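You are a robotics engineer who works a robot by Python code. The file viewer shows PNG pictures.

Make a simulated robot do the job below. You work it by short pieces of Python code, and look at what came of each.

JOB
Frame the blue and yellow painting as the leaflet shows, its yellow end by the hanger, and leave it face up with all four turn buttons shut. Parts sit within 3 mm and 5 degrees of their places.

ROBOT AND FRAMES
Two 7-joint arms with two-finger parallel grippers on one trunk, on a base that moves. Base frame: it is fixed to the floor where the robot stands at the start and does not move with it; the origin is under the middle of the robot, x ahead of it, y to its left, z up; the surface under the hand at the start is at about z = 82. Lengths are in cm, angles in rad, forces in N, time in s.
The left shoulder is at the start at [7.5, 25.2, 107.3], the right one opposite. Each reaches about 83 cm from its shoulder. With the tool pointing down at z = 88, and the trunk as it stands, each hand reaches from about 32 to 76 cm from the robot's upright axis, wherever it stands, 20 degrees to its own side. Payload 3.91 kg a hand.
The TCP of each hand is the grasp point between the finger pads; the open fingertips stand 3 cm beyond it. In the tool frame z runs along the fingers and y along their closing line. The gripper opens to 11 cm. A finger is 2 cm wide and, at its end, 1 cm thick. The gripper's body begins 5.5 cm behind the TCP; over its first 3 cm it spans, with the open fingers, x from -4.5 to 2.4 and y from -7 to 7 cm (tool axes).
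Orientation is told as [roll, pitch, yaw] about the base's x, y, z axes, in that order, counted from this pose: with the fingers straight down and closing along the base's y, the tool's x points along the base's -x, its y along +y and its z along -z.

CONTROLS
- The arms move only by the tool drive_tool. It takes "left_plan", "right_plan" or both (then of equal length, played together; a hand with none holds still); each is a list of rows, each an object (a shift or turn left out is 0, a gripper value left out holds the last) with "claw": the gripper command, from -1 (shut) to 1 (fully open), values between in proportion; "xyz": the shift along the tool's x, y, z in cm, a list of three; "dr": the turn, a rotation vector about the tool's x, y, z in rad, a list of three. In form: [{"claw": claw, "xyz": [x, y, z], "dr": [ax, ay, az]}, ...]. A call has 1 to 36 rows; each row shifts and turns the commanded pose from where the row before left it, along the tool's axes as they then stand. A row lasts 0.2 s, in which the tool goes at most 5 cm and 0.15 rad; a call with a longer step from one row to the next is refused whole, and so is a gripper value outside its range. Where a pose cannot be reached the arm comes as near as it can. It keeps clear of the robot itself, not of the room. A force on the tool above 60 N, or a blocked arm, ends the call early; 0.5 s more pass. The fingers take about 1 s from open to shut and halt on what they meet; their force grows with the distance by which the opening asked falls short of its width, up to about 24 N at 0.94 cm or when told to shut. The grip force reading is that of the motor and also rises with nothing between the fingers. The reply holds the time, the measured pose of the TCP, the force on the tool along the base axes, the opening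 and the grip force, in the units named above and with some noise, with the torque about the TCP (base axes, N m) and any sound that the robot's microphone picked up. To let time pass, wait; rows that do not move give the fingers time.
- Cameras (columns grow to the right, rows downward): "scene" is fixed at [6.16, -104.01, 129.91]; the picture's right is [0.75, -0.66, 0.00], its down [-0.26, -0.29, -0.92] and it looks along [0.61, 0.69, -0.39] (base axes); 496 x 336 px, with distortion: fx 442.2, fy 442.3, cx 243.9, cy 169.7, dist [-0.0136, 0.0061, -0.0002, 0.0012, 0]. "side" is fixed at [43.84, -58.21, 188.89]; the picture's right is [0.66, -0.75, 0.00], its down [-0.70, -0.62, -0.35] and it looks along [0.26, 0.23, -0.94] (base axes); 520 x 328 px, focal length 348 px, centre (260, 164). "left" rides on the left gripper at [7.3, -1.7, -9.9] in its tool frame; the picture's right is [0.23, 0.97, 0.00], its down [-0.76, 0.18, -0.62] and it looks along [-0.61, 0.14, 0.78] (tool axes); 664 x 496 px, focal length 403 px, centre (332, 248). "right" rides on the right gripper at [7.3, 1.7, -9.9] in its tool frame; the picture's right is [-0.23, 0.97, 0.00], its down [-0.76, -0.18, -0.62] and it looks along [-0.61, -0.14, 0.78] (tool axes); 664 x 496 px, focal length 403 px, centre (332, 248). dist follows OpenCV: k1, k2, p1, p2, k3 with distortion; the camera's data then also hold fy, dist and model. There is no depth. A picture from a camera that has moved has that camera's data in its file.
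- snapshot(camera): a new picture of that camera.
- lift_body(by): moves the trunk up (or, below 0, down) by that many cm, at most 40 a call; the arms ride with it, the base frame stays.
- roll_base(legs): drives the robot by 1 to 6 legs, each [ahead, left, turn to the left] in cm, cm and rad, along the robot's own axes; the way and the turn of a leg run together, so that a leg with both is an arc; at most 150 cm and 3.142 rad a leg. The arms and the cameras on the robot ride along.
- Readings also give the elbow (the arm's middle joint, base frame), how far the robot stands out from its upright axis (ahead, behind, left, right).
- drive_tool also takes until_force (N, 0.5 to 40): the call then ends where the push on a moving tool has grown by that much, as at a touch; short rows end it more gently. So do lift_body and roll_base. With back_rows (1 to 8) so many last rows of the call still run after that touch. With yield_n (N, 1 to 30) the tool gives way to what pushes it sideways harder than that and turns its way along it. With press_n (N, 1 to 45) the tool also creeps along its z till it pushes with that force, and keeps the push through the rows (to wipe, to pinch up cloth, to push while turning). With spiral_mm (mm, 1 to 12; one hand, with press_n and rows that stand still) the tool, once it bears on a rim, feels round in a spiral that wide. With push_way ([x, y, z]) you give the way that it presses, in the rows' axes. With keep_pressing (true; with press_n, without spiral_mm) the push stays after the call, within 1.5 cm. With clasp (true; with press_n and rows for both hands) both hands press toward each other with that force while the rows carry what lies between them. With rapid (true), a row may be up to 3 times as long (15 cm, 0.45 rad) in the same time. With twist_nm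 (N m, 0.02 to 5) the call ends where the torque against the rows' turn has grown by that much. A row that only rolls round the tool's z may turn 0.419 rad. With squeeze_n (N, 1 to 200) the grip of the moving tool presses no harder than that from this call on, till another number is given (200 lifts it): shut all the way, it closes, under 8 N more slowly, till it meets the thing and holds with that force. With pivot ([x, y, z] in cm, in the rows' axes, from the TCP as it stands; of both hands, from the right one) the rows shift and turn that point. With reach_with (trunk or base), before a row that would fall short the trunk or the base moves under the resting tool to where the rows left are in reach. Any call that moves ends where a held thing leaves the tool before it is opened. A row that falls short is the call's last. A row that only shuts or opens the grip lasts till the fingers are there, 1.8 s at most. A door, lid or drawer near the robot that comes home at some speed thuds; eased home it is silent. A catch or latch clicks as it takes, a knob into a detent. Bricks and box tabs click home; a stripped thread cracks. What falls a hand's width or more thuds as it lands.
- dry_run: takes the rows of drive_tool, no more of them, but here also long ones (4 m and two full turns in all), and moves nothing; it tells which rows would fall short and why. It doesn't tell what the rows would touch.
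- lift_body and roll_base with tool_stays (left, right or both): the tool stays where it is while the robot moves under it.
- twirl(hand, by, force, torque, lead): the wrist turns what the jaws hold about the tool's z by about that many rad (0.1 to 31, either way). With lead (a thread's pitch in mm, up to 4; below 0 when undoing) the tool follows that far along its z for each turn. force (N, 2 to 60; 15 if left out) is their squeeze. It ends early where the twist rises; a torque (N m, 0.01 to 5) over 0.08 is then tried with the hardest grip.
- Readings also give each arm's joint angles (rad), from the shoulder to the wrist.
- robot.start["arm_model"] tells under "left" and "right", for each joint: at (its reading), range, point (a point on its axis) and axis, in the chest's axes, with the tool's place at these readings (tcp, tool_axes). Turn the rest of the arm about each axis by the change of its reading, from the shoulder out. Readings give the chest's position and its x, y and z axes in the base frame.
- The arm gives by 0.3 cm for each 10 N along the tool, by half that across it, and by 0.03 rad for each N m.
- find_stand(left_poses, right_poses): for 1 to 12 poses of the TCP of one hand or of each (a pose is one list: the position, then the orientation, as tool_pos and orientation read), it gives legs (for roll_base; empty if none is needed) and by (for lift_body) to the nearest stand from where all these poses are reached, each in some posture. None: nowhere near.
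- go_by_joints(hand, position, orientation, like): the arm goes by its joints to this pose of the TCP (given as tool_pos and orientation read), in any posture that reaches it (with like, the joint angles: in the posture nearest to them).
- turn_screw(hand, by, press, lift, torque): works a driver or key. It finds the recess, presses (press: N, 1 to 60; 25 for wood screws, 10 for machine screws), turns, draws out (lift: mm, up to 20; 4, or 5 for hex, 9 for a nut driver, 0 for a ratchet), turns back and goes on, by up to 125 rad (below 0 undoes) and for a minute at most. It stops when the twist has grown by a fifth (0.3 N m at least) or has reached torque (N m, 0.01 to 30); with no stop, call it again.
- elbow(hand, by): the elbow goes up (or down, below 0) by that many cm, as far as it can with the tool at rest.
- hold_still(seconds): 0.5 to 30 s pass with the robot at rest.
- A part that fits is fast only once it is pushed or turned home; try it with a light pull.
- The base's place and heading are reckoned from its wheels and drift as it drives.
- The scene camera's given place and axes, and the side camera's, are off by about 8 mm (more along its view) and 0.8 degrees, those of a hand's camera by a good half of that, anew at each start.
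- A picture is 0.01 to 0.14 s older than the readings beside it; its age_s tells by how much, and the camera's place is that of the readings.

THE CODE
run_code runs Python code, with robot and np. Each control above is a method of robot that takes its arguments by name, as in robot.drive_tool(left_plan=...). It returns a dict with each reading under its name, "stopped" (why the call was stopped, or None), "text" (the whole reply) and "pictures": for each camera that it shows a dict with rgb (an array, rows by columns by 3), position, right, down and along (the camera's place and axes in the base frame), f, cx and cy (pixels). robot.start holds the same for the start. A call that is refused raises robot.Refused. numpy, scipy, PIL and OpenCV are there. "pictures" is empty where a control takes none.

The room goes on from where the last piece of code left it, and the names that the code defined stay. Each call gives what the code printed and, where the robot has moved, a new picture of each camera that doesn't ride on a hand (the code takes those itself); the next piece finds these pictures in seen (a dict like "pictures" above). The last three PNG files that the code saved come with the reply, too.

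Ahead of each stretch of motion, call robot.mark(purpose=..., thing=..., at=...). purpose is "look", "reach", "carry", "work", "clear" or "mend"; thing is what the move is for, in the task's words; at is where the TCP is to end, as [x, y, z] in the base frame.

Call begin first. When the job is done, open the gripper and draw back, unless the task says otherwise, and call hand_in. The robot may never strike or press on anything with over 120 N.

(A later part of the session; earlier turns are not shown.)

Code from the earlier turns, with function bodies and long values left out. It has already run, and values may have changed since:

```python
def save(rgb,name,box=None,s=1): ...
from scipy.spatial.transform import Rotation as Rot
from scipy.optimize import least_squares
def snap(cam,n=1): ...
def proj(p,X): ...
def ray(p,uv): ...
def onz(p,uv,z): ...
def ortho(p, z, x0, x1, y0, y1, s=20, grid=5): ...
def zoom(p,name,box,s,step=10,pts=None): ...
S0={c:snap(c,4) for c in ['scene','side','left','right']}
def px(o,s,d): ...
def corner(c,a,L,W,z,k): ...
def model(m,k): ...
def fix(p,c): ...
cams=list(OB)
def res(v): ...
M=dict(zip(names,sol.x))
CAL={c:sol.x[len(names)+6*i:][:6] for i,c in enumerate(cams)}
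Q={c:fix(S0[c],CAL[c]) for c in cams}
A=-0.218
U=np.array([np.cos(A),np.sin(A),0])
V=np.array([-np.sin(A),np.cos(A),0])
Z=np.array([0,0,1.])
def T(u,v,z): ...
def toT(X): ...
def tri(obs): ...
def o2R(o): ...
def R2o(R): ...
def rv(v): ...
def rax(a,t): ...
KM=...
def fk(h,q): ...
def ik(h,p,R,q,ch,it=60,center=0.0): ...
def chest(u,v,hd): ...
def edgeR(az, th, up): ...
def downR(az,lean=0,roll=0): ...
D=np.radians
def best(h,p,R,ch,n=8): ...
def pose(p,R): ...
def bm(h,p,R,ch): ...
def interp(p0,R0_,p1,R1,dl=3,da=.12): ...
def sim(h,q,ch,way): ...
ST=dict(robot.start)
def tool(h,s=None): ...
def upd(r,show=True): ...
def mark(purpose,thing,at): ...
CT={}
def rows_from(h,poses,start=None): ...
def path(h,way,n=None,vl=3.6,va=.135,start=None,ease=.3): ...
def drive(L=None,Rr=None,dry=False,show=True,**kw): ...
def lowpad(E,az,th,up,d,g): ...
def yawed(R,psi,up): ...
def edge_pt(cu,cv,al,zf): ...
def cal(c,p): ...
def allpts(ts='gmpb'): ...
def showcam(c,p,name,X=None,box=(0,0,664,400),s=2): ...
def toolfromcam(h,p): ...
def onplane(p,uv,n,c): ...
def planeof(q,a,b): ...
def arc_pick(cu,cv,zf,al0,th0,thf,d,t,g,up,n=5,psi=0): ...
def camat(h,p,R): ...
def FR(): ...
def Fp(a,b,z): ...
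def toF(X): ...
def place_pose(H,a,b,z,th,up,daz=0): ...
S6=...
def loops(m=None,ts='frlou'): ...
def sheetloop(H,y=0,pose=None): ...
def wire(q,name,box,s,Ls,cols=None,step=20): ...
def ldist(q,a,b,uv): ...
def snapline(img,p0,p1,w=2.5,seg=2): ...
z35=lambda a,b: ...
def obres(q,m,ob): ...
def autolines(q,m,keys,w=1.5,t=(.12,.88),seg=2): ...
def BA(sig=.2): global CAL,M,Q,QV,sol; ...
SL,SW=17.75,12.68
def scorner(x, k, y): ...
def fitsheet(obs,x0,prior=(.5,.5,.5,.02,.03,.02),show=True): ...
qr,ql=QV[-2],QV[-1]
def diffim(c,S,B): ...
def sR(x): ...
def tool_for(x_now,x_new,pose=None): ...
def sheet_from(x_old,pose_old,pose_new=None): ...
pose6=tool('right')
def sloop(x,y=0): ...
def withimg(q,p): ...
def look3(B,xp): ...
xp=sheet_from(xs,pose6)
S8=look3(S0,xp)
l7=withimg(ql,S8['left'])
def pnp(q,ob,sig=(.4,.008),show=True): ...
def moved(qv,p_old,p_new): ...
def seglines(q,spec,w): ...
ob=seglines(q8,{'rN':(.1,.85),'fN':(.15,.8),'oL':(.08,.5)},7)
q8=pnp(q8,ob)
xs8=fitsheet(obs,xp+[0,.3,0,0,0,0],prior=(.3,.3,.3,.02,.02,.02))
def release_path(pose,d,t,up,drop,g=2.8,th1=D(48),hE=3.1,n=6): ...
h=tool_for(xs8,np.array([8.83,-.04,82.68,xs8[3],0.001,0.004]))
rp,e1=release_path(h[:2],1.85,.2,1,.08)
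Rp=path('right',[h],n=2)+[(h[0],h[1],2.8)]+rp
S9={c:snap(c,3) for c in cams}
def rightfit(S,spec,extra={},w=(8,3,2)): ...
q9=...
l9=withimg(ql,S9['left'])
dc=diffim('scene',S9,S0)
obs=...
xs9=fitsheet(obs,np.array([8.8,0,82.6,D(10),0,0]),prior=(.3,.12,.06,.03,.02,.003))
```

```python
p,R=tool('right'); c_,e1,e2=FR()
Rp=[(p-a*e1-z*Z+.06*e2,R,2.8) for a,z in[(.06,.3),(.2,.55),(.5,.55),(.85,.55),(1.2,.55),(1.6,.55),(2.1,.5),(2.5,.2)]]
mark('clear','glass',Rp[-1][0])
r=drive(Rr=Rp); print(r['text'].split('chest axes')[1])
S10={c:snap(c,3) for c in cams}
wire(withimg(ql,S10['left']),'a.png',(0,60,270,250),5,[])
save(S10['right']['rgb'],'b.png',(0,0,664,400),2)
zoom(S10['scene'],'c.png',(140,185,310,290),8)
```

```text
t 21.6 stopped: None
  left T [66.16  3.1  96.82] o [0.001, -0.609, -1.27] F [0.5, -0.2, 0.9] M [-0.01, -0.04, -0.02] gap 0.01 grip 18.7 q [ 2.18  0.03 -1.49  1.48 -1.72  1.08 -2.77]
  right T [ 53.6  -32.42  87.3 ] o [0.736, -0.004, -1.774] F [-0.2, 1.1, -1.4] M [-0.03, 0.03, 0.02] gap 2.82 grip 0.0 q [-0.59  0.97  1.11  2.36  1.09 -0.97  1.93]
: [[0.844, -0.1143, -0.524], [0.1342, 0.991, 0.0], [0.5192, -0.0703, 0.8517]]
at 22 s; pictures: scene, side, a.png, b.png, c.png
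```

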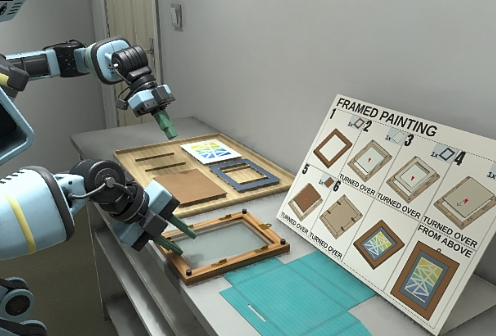

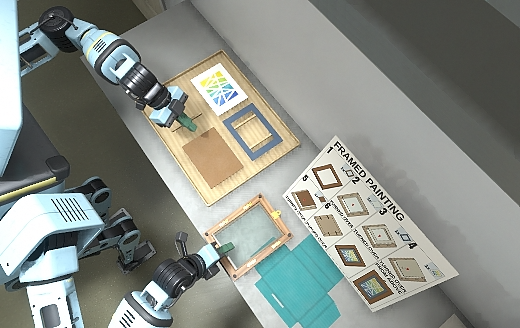

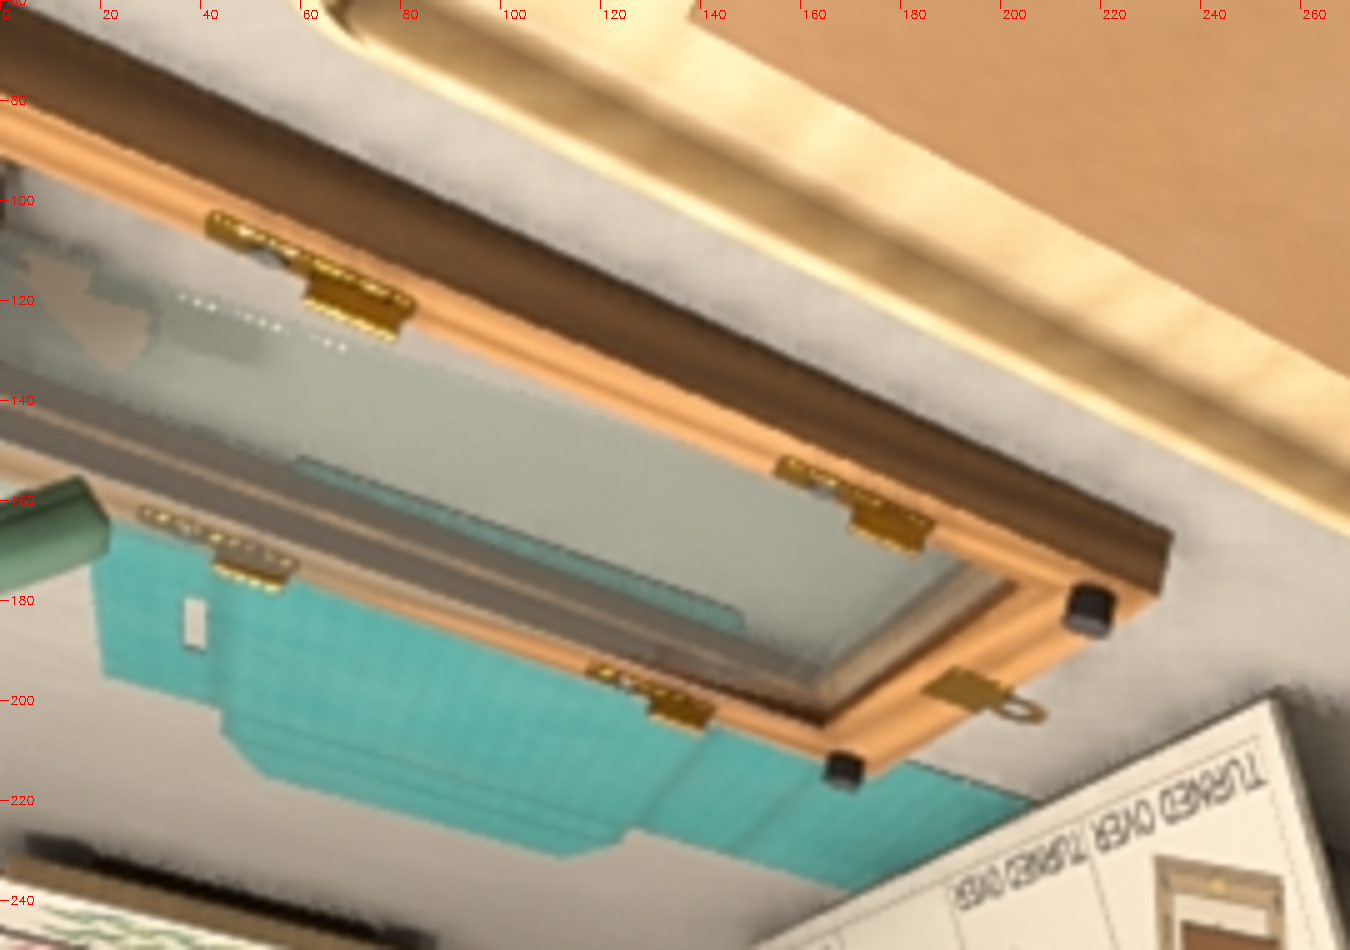

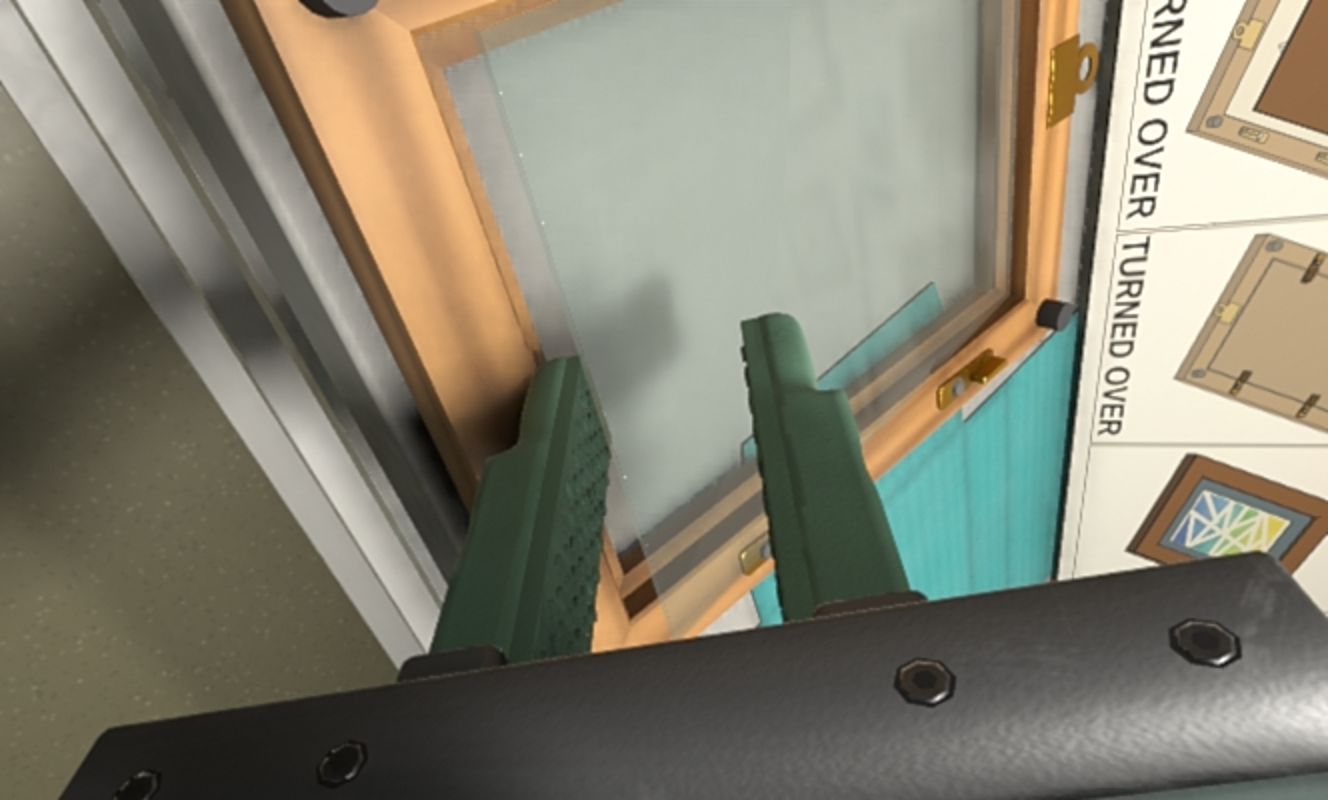

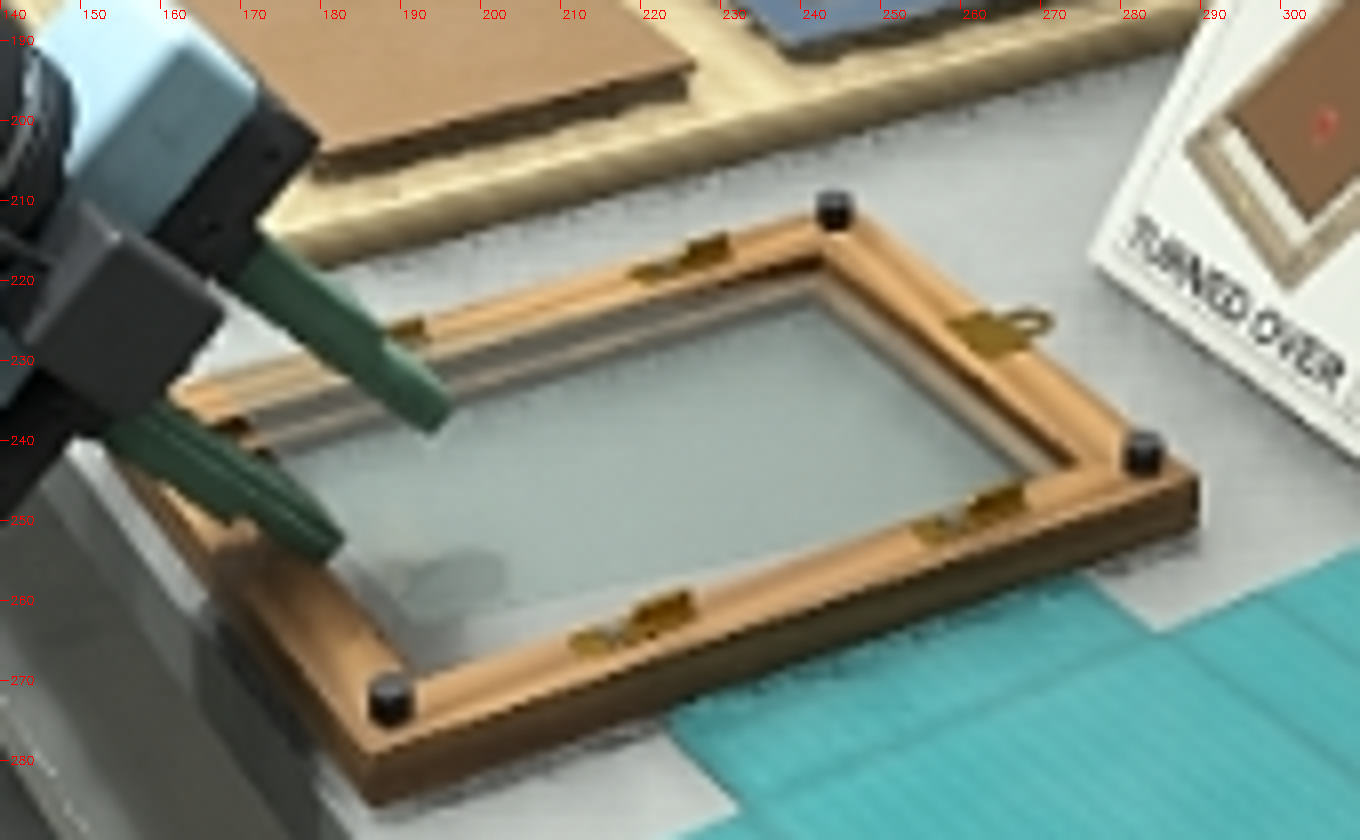

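```python
M_first=dict(M)
def blob(q,uv,r=5):
    """centre of the dark bumper near uv"""
    g=q['rgb'].astype(float)[...,0]
    for it in range(3):
        x0,y0=int(uv[0]-r),int(uv[1]-r); w=g[y0:y0+2*r+1,x0:x0+2*r+1]; lo=np.percentile(w,5); hi=np.percentile(w,75)
        w=np.clip((lo+.6*(hi-lo)-w)/(.35*(hi-lo)),0,1); yy,xx=np.mgrid[:2*r+1,:2*r+1]; uv=(x0+.5+(w*xx).sum()/w.sum(),y0+.5+(w*yy).sum()/w.sum())
    return np.array(uv)
def fitframe(obs,show=True):
    def mm(x): m=dict(M); m['fx'],m['fy'],m['fa']=x; return m
    s=least_squares(lambda x:np.concatenate([obres(q,mm(x),ob)/sg for q,ob,sg in obs]),[M['fx'],M['fy'],M['fa']],loss='soft_l1',f_scale=2)
    M.update(mm(s.x))
    if show: print('frame',toT([M['fx'],M['fy'],0])[:2],round(M['fa']-A,4),'rms',np.sqrt(np.mean(s.fun**2)).round(2))
l10=withimg(ql,S10['left']); sc=withimg(Q['scene'],S10['scene']); sd_=withimg(Q['side'],S10['side'])
obl=px((0,60),5,{'fFL':(1161,593),'uFL':(1174,537),'kFL':(1086,626),'kFR':(842,782),'rFL':(1024,581),'rFR':(823,729)})
obc=px((140,185),8,{'kFL':(835,198),'kFR':(1143,440),'kNR':(391,683),'fFR':(1199,476),'fNR':(373,755)})
fitframe([(l10,obl,.6),(sc,obc,.4)])
obc.update(autolines(sc,M,['fF','fR','rR','rF'],1.0)); fitframe([(l10,obl,.6),(sc,obc,.4)])
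q10=rightfit(S10,{'fN':(.12,.6),'oN':(.1,.5),'rF':(.45,.95)},{'rNL':(207,15.5),'oNL':(222,34),'rFR':(512.5,149),'rNR':(314.5,310),'kFR':(533.5,157.5)},w=(3,2))
def truetool(q):
    c=fix(CT['right'],CAL['right']); R=np.stack([q[k] for k in('right','down','along')],1)@np.stack([c[k] for k in('right','down','along')],1).T
    return q['position']-R@c['position'],R
pt,Rt=truetool(q10)
print('pad tip',toF(pt+Rt@[0,-1.41,3]),'back corner',toF(pt+Rt@[0,-2.41,3]),'rim edge in tool',(Fp(-M['rL']/2,0,M['fz'])-pt)@Rt)
obs=[(l10,'L',-.1,snapline(l10['rgb'],(85,135),(150,155),3,2),.6),(q10,'NL',.1,(241.5,16.5),1),(q10,'N',.1,[(329,290)],1),(q10,'F',.1,snapline(q10['rgb'],(508,20),(506,140),1.5),.8)]
xs10=fitsheet(obs,np.array([8.8,0,82.55,D(8),0,0]),prior=(.3,.12,.06,.03,.02,.003)); print(toF(sloop(xs10)))
print('glass edge in tool',((scorner(xs10,'NL',-.1)+scorner(xs10,'NR',-.1))/2-pt)@Rt)
Mk=dict(M); M.update(M_first); pt9,Rt9=truetool(q9); print('before: glass edge',((scorner(xs9,'NL',-.1)+scorner(xs9,'NR',-.1))/2-pt9)@Rt9,'rim',(Fp(-M['rL']/2,0,M['fz'])-pt9)@Rt9); M.update(Mk)
zoom(q10,'a.png',(220,150,340,330),7)
```

```text
frame [ 62.844 -32.238] 0.0044 rms 0.79
frame [ 62.846 -32.223] 0.0041 rms 0.81
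pnp shift [-0.01 -0.04  0.04] [ 0.002 -0.002  0.001] rms 1.79
cam off [ 0.07  0.1  -0.03]
pad tip [-8.307 -0.065 84.187] back corner [-9.055 -0.065 83.522] rim edge in tool [ 0.06  -2.54   3.323]
sheet a,b,z,pitch,yaw,roll [ 8.993 -0.091 82.517  0.117 -0.001  0.   ] sd [0.06  0.085 0.033 0.005 0.005 0.003] 
res [-0.4 -0.2 -0.6 -0.1  0.6 -0.   0.1]
[[-8.626  6.274 84.596]
 [ 9.003  6.249 82.519]
 [ 8.984 -6.431 82.514]
 [-8.644 -6.406 84.59 ]]
glass edge in tool [ 0.005 -1.459  2.545]
before: glass edge [ 0.009 -1.524  1.59 ] rim [ 0.071 -3.455  3.211]
at 22 s; pictures: a.png
```

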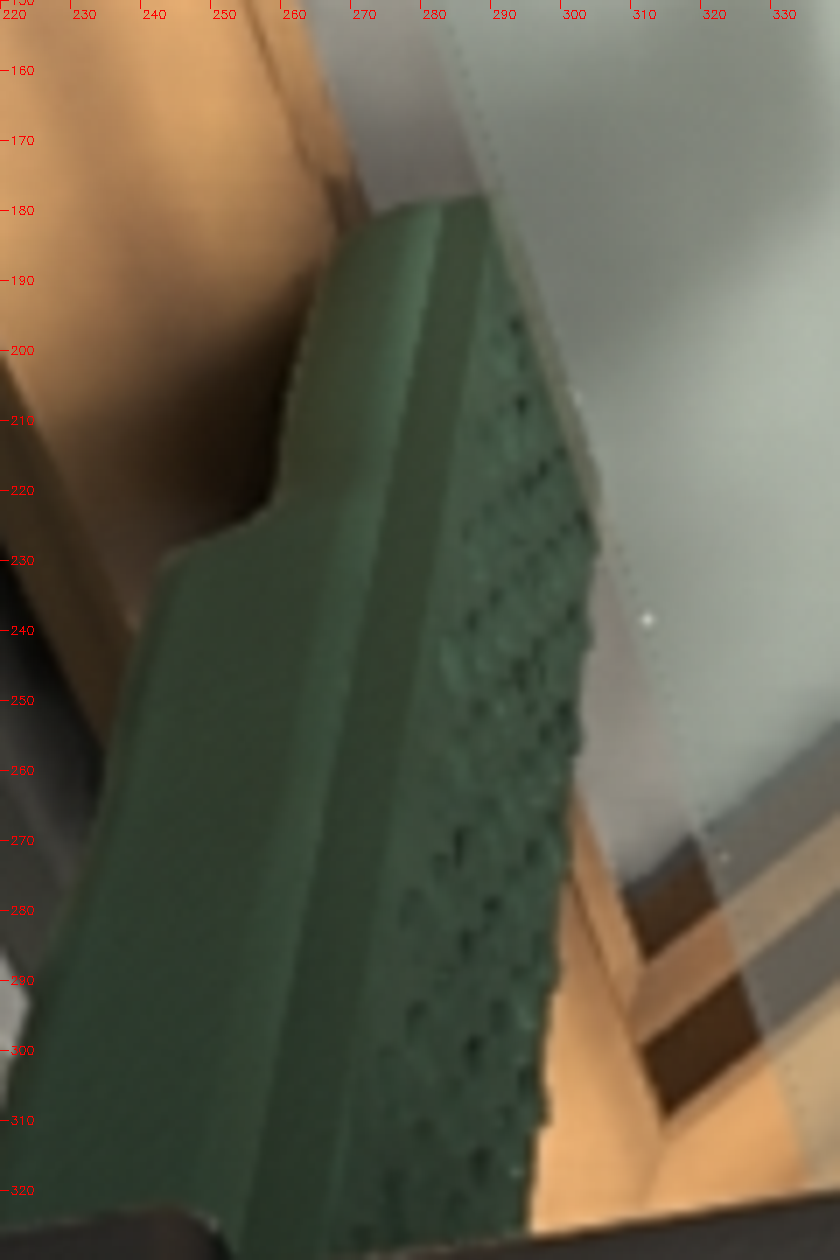

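```python
p,R=tool('right'); c_,e1,e2=FR()
Rp=[(p-a*e1+z*Z,R,2.8) for a,z in[(.2,.03),(.45,.06),(.7,.08),(1.1,.1)]]
mark('clear','glass',Rp[-1][0])
r=drive(Rr=Rp); print(r['text'].split('chest axes')[1])
S11={c:snap(c,3) for c in cams}
wire(withimg(ql,S11['left']),'a.png',(0,60,270,250),5,loops(ts='fr'))
save(S11['right']['rgb'],'b.png',(100,0,600,350),2.8)
zoom(S11['scene'],'c.png',(140,185,310,290),8)
```

```text
t 22.9 stopped: None
  left T [66.16  3.1  96.81] o [0.001, -0.609, -1.27] F [0.4, 0.8, -0.3] M [0.0, 0.04, 0.04] gap 0.01 grip 19.2 q [ 2.18  0.03 -1.49  1.48 -1.72  1.08 -2.77]
  right T [ 52.5  -32.33  87.58] o [0.734, -0.003, -1.774] F [-0.2, -0.4, 1.8] M [-0.04, 0.02, -0.03] gap 2.82 grip 0.1 q [-0.62  0.94  1.14  2.38  1.1  -0.97  1.92]
: [[0.8445, -0.1144, -0.5232], [0.1342, 0.991, 0.0], [0.5185, -0.0702, 0.8522]]
at 23 s; pictures: scene, side, a.png, b.png, c.png
```

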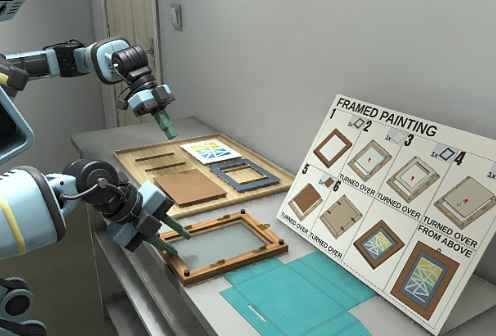

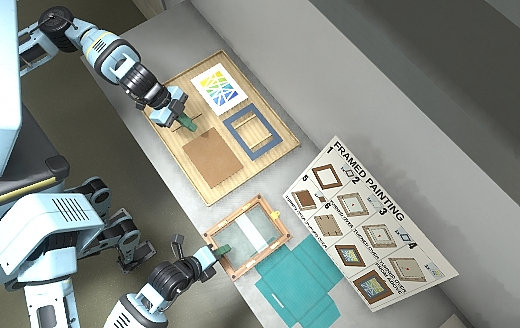

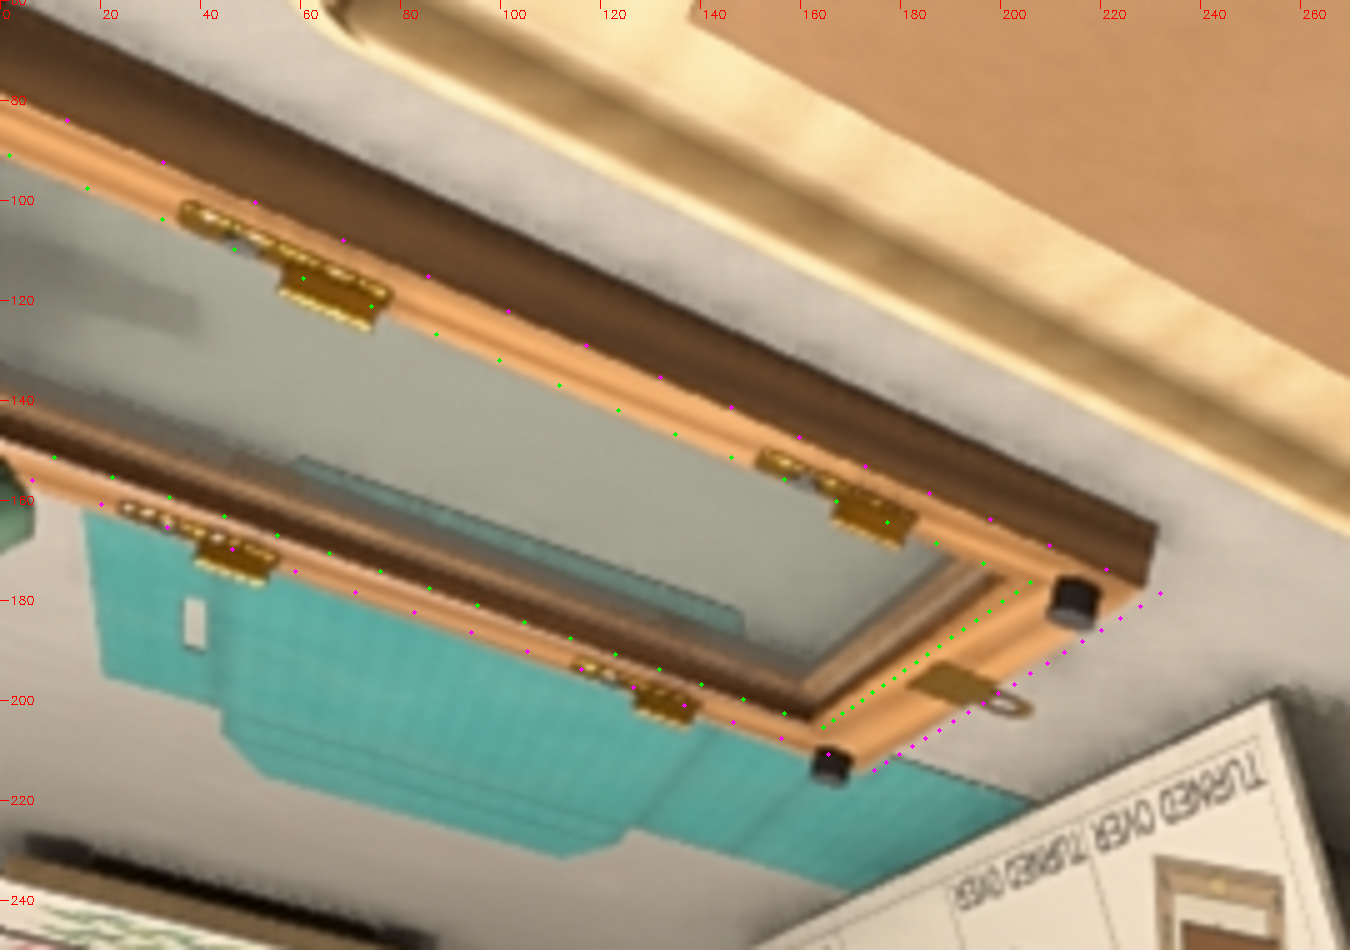

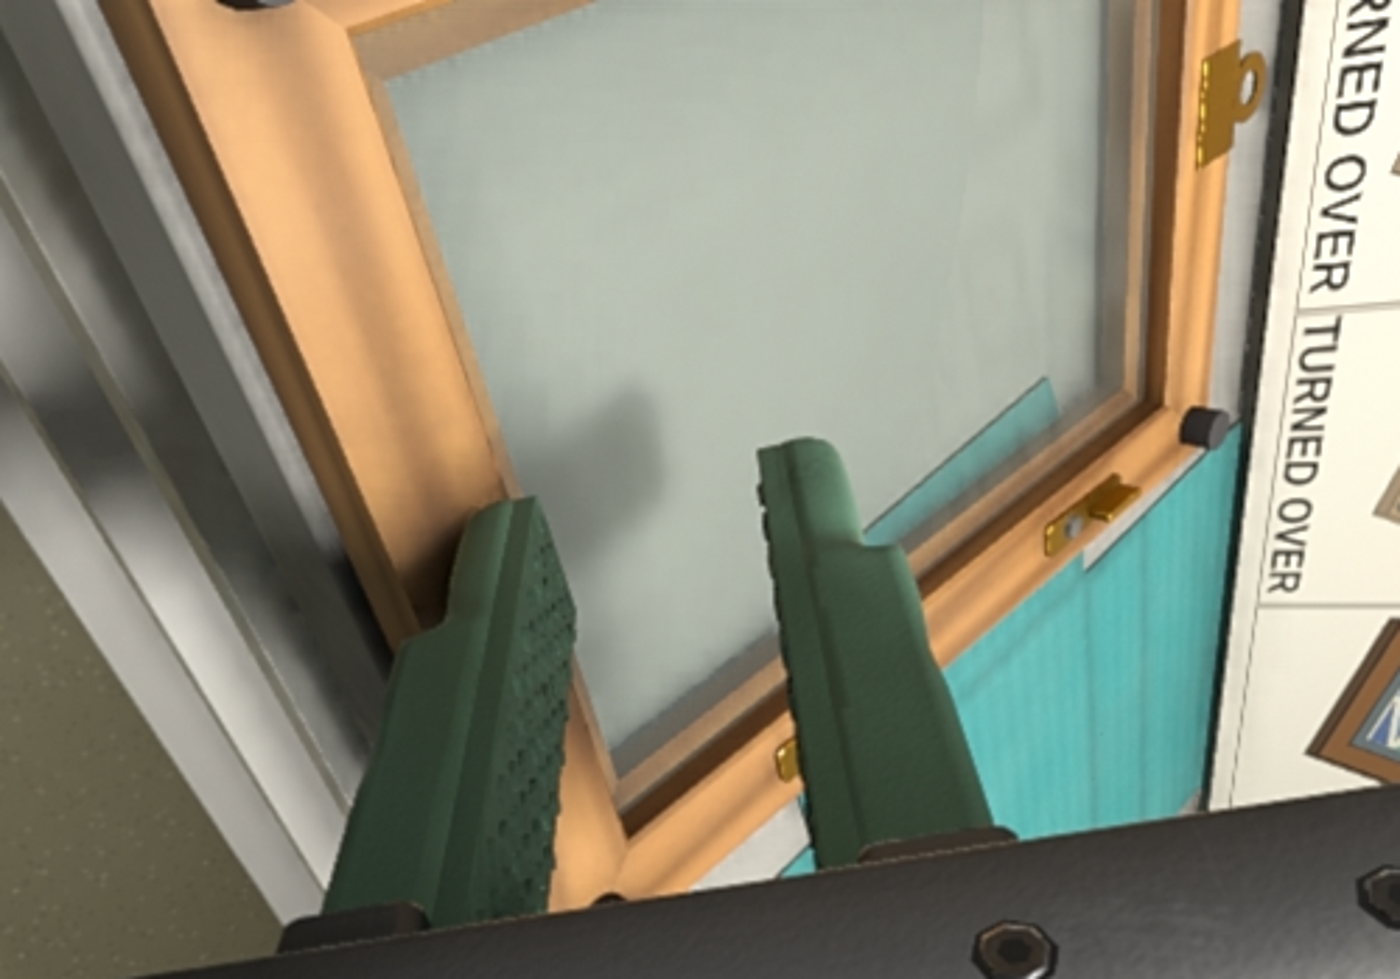

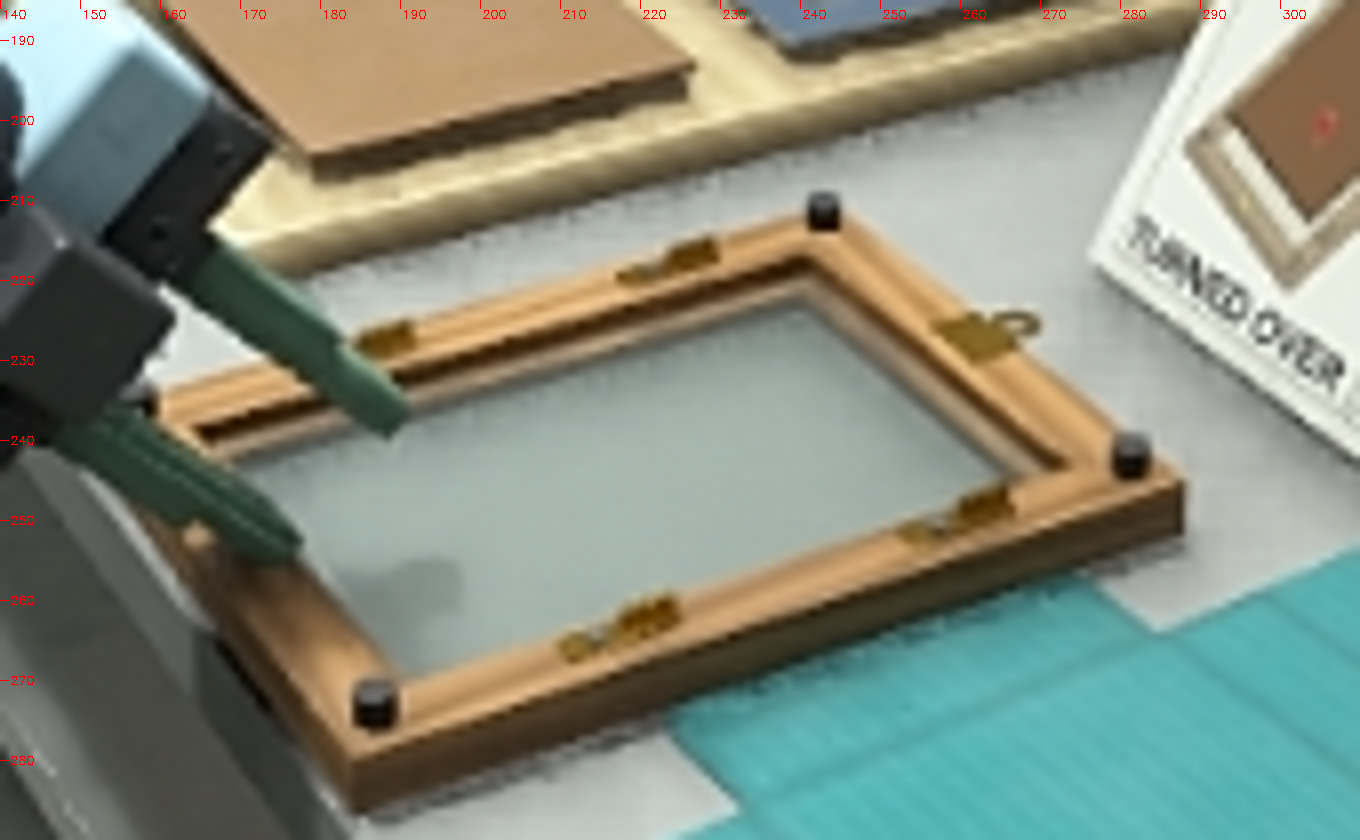

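```python
l11=withimg(ql,S11['left']); sc=withimg(Q['scene'],S11['scene'])
obl=px((0,60),5,{'fFL':(1146,585),'uFL':(1159,528),'kFL':(1071,617),'kFR':(829,777),'rFL':(1009,573),'rFR':(809,724)})
obc=px((140,185),8,{'kFL':(823,201),'kFR':(1130,443),'kNR':(375,688),'fFR':(1185,480),'fNR':(357,761)})
fitframe([(l11,obl,.6),(sc,obc,.4)]); obc.update(autolines(sc,M,['fF','fR','rR','rF'],1.0)); fitframe([(l11,obl,.6),(sc,obc,.4)])
for a,b in[((162.3,216),(216,270)),((144.4,215),(204,281))]: print('box corner in tool',(tri([(Q['scene'],a),(Q['side'],b)])-pose6[0])@pose6[1])
zoom(S6['side'],'a.png',(100,220,250,328),8)
zoom(S9['scene'],'b.png',(30,130,230,270),6)
q1=QV[5]
for uv in[(761,489),(998,463),(981,574),(772,594)]: print('mat window',toT(onz(q1,(uv[0]/2,uv[1]/2),M['mz'])))
```

```text
frame [ 62.48  -32.198] 0.0052 rms 0.7
frame [ 62.486 -32.193] 0.0049 rms 0.73
box corner in tool [-3.98   0.961 -5.624]
box corner in tool [-4.66   1.183 -9.502]
mat window [ 79.686 -11.29   83.086]
mat window [79.756  1.92  83.086]
mat window [88.419  1.839 83.086]
mat window [ 88.295 -11.181  83.086]
at 23 s; pictures: a.png, b.png
```

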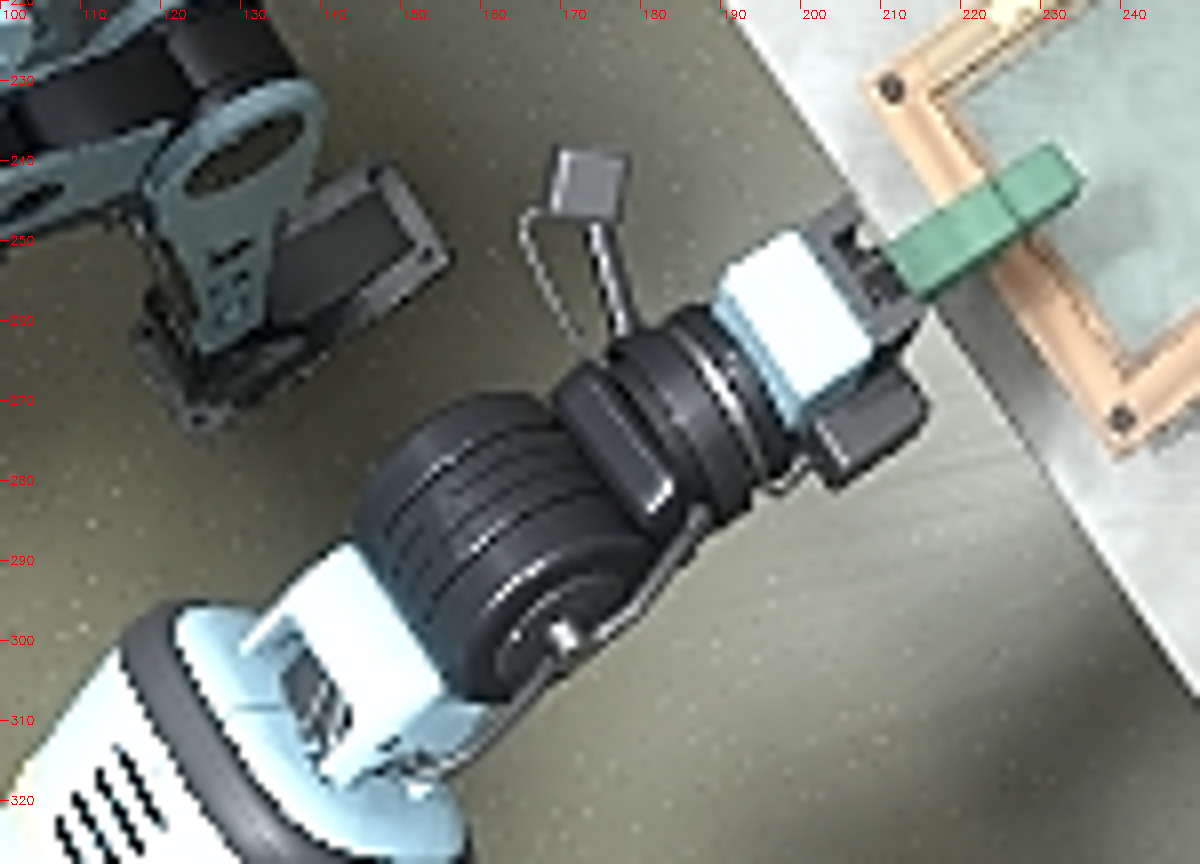

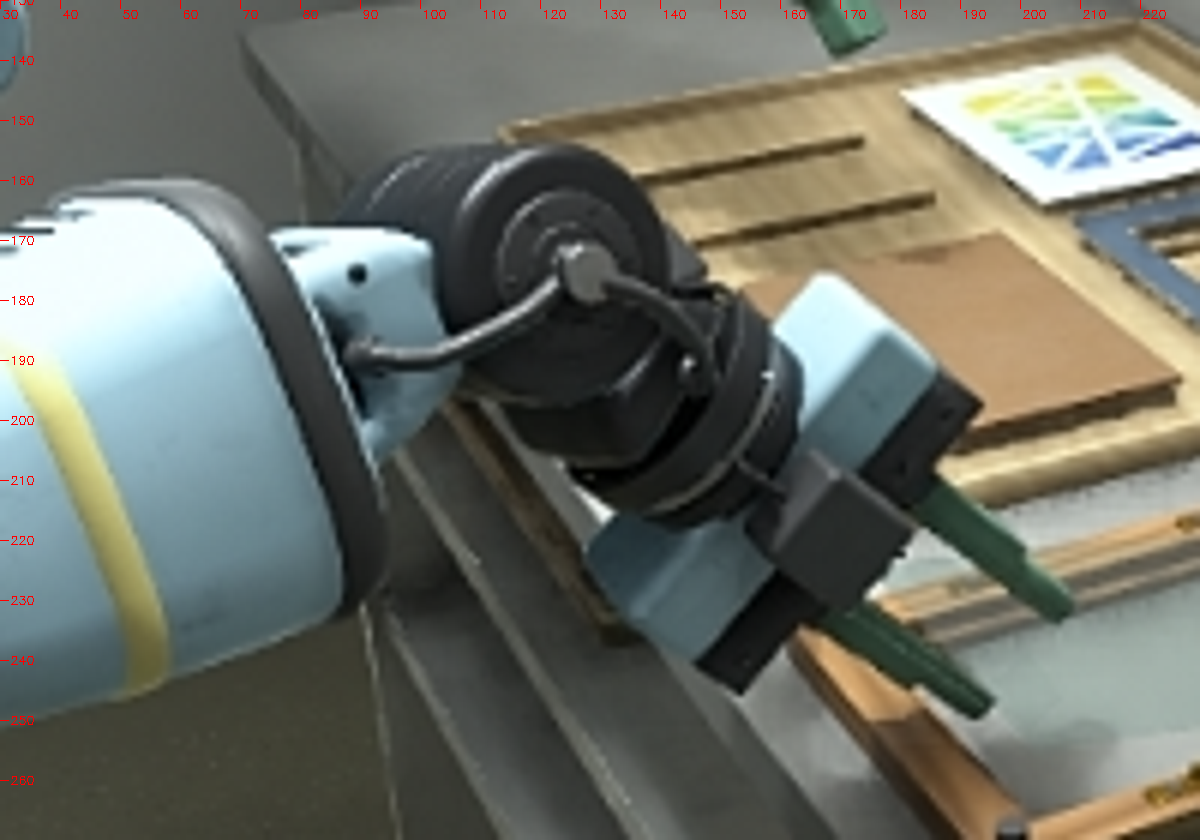

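```python
HP=[((x,y,z),0) for x in(-2.4,2.4) for y in(-7,7) for z in(-10.5,-5.5)]+[((-4.7,y,z),0) for y in(-2,2) for z in(-10,-5.5)]+[((8.3,1.9,-11.2),2.2),((0,0,-19),7)]
def clear(ps,name=''):
    zl=99;ll=99
    for x in ps:
        for c,r_ in HP:
            X=toT(x[0]+x[1]@c); 
            if X[0]+r_>50.8: zl=min(zl,X[2]-r_)
            dp=-(X[0]-78.6)*.865+(X[2]-82.2)*.502; dv=X[1]+28.3
            ll=min(ll,(np.hypot(max(dp,0),dv) if dv>0 else dp)-r_)
    print(name,'lowest body z over table %.1f, leaflet gap %.1f'%(zl,ll))
def ylow(E,az,th,up,d,g,psi):
    R=yawed(edgeR(az,th,up),psi,up); return (E+(d-3)*R[:,2]+g/2*up*R[:,1],R,g)
def arc_pick(cu,cv,zf,al0,th0,thf,d,t,g,up,psi=0,n=5):
    alf=thf-np.arcsin((g-t)/2/SL)+0.008
    return [ylow(edge_pt(cu,cv,al0+(alf-al0)*s,zf),D(90),th0+(thf-th0)*s,up,d,g,psi) for s in (1-np.cos(np.linspace(0,np.pi,n+1)[1:]))/2]
mu,mv=84.1,-4.67; PSI=D(-25); ZF=82.3
E=edge_pt(mu,mv,D(10.9),ZF)
pre=ylow(E-1.0*Z,D(90),D(39),1,-1.8,3.0,PSI); ins=ylow(E-.4*Z,D(90),D(39),1,1.9,3.0,PSI); arc=arc_pick(mu,mv,ZF,D(10.9),D(39),D(24),1.9,.15,3,1,PSI)
p,R=tool('right')
wR=[(p+5*Z+1*U+.7*V,rv([0,0,.1])@R,3.0),(T(73,-21.5,92),rv([0,0,-.3])@pre[1],3.0),pre]
Rp=path('right',wR); clear(Rp,'way'); clear([ins],'in'); clear(arc,'arc')
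RLm=downR(D(-40),D(40)); Lm=T(82.3,3.85,82.8)-RLm@[1,0,3]
wL=[(Lm+1.8*Z,RLm,0)]
Hm=(np.array([0,0,1.1])+rv([0,-PSI,0])@[0,0,SL],rv([0,-PSI,0]))
tg=place_pose(Hm,8.3,0,84.2,D(20),-1); print(toT(tg[0]),toT(tg[1][:,2]))
up_=(arc[-1][0]+6*Z-3*U,arc[-1][1],0)
mid=(T(64,-22,101),edgeR(D(45),D(22),1)@rv([0,0,-np.pi/2]),0)
drive(wL+[wL[0]]*7,wR+[ins,arc[-1],up_,mid,tg],dry=True)
clear([tg],'place')
print(len(Rp), toT(mid[1][:,0]))
CH=lambda:(np.array(ST['chest position']),np.array(ST['chest axes']).T)
sim('right',np.array(ST['right_joint angles']),CH(),[(str(i),x[0],x[1]) for i,x in enumerate(wR+[ins,arc[-1],up_,mid,tg])]);
```

```text
way lowest body z over table 85.6, leaflet gap 2.7
in lowest body z over table 84.1, leaflet gap 2.7
arc lowest body z over table 84.6, leaflet gap 2.7
[ 53.172 -32.704  90.612] [ 0.85   0.427 -0.31 ]
every row is in reach
place lowest body z over table 98.5, leaflet gap 28.9
13 [-0.265 -0.265 -0.927]
   0 [-0.55  0.99  1.27  2.36  1.31 -1.1   1.78] min 0.14 err 0.0 elbow [ 12. -39.  99.]
   1 [-0.44  1.72  0.78  1.78  2.21 -0.49  0.5 ] min 0.2 err 0.0 elbow [ 33. -41. 110.]
   2 [-0.97  2.11  1.22  1.24  2.67 -0.75 -0.07] min 0.18 err 0.0 elbow [ 45. -34. 107.]
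   3 [-1.05  2.19  1.3   1.19  2.63 -0.72 -0.05] min 0.11 err 0.0 elbow [ 46. -33. 106.]
   4 [-1.15  2.17  1.46  1.13  2.86 -0.82 -0.16] min 0.0 err 0.021 elbow [ 46. -33. 104.]
   5 [-1.04  2.04  1.47  1.36  2.74 -0.78  0.04] min 0.02 err 0.0 elbow [ 43. -36. 107.]
   6 [-0.5   1.34  1.16  2.05  2.19 -0.68 -0.73] min 0.14 err 0.0 elbow [ 22. -42. 104.]
   7 [-0.19  0.63  1.03  2.12  1.86 -0.94 -2.25] min 0.36 err 0.0 elbow [  9. -32.  88.]
at 23 s; pictures: scene, side
```

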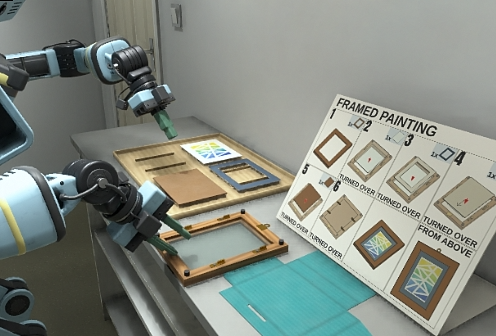

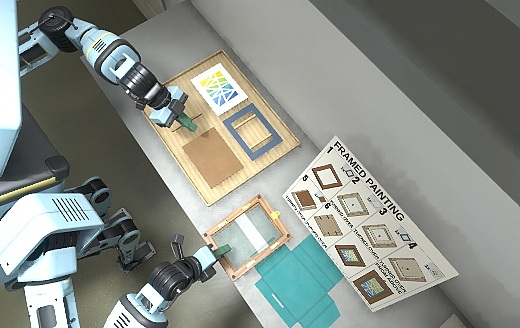

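```python
from scipy.optimize import minimize
def margin(p,R,q0,h='right',ch=None):
    ch=ch or CH(); rg=KM[h]['rg'].copy(); bestm=-1
    for m in(0,.03,.06,.1,.15,.2,.3):
        pc=ch[1].T@(p-ch[0]); Rc=ch[1].T@R
        def f(q):
            a,B,_,_=fk(h,q); return np.r_[(pc-a)/30,Rot.from_matrix(Rc@B.T).as_rotvec()]
        s=least_squares(f,np.clip(q0,rg[:,0]+m+1e-4,rg[:,1]-m-1e-4),bounds=(rg[:,0]+m,rg[:,1]-m))
        if np.linalg.norm(s.fun)>1e-3: break
        bestm=m; q0=s.x
    return bestm
qs=np.array([-1.05,2.19,1.3,1.19,2.63,-.72,-.05])
for nm,(cu,cv) in[('mat',(mu,mv)),('paint',(83.99,15.54)),('back',(68.04,-4.7))]:
    for psi in((-25,-30,-35,-40) if nm!='back' else (0,10)):
        o=[]
        for th in(24,28,32):
            a=arc_pick(cu,cv,ZF,D(10.9),D(42),D(th),1.9,.15,3,1,D(psi)); o.append(margin(a[-1][0],a[-1][1],qs))
        print(nm,psi,margin(a[0][0],a[0][1],qs),o,end=' '); clear([ylow(edge_pt(cu,cv,D(10.9),ZF)-.4*Z,D(90),D(42),1,1.9,3,D(psi))])
```

```text
mat -25 0.2 [-1, 0.06, 0.15]  lowest body z over table 84.5, leaflet gap 3.0
mat -30 0.2 [-1, 0.06, 0.15]  lowest body z over table 84.2, leaflet gap 3.5
mat -35 0.2 [-1, 0.06, 0.15]  lowest body z over table 83.9, leaflet gap 4.1
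mat -40 0.2 [-1, 0.06, 0.2]  lowest body z over table 83.5, leaflet gap 4.8
paint -25 0.06 [0.06, 0.1, 0.06]  lowest body z over table 84.5, leaflet gap 18.2
paint -30 0.1 [0.06, 0.1, 0.1]  lowest body z over table 84.2, leaflet gap 19.2
paint -35 -1 [0.1, 0.1, -1]  lowest body z over table 83.9, leaflet gap 20.3
paint -40 -1 [0.15, 0.06, 0]  lowest body z over table 83.5, leaflet gap 21.4
back 0 0.3 [0.06, 0.15, 0.2]  lowest body z over table 85.6, leaflet gap 10.8
back 10 0.2 [0.06, 0.1, 0.15]  lowest body z over table 85.2, leaflet gap 7.9
at 23 s; pictures: none, as the robot has not moved
```

```python
pre=ylow(E-1.0*Z,D(90),D(40),1,-1.8,3.0,PSI); wR[-1]=pre
Rp=path('right',wR); Lp=path('left',wL,n=len(Rp))
mark('reach','mat',pre[0])
r=drive(Lp,Rp); print(toT(pre[0]),toT(wL[0][0]))
S12={c:snap(c,2) for c in cams}
showcam('left',S12['left'],'a.png',allpts('mpb')); showcam('right',S12['right'],'b.png',allpts('mpb'))
wire(withimg(Q['side'],S12['side']),'c.png',(180,100,330,290),6,loops(ts='fr'))
```

```text
t 25.9 stopped: None
  left T [81.43  4.72 87.53] o [0.0, -0.699, -0.914] F [-0.2, -0.1, 0.0] M [-0.01, -0.01, -0.01] gap 0.01 grip 18.3 q [ 2.02 -0.17 -1.57  0.85 -1.87  0.84 -2.82]
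  right T [ 82.16 -15.78  88.54] o [0.927, -0.276, -0.565] F [0.2, -0.1, 0.0] M [0.0, -0.02, -0.02] gap 3.09 grip 0.1 q [-0.92  2.12  1.16  1.24  2.69 -0.74 -0.08]
[ 82.071 -15.593  88.602] [81.41   4.597 87.541]
at 26 s; pictures: scene, side, a.png, b.png, c.png
```

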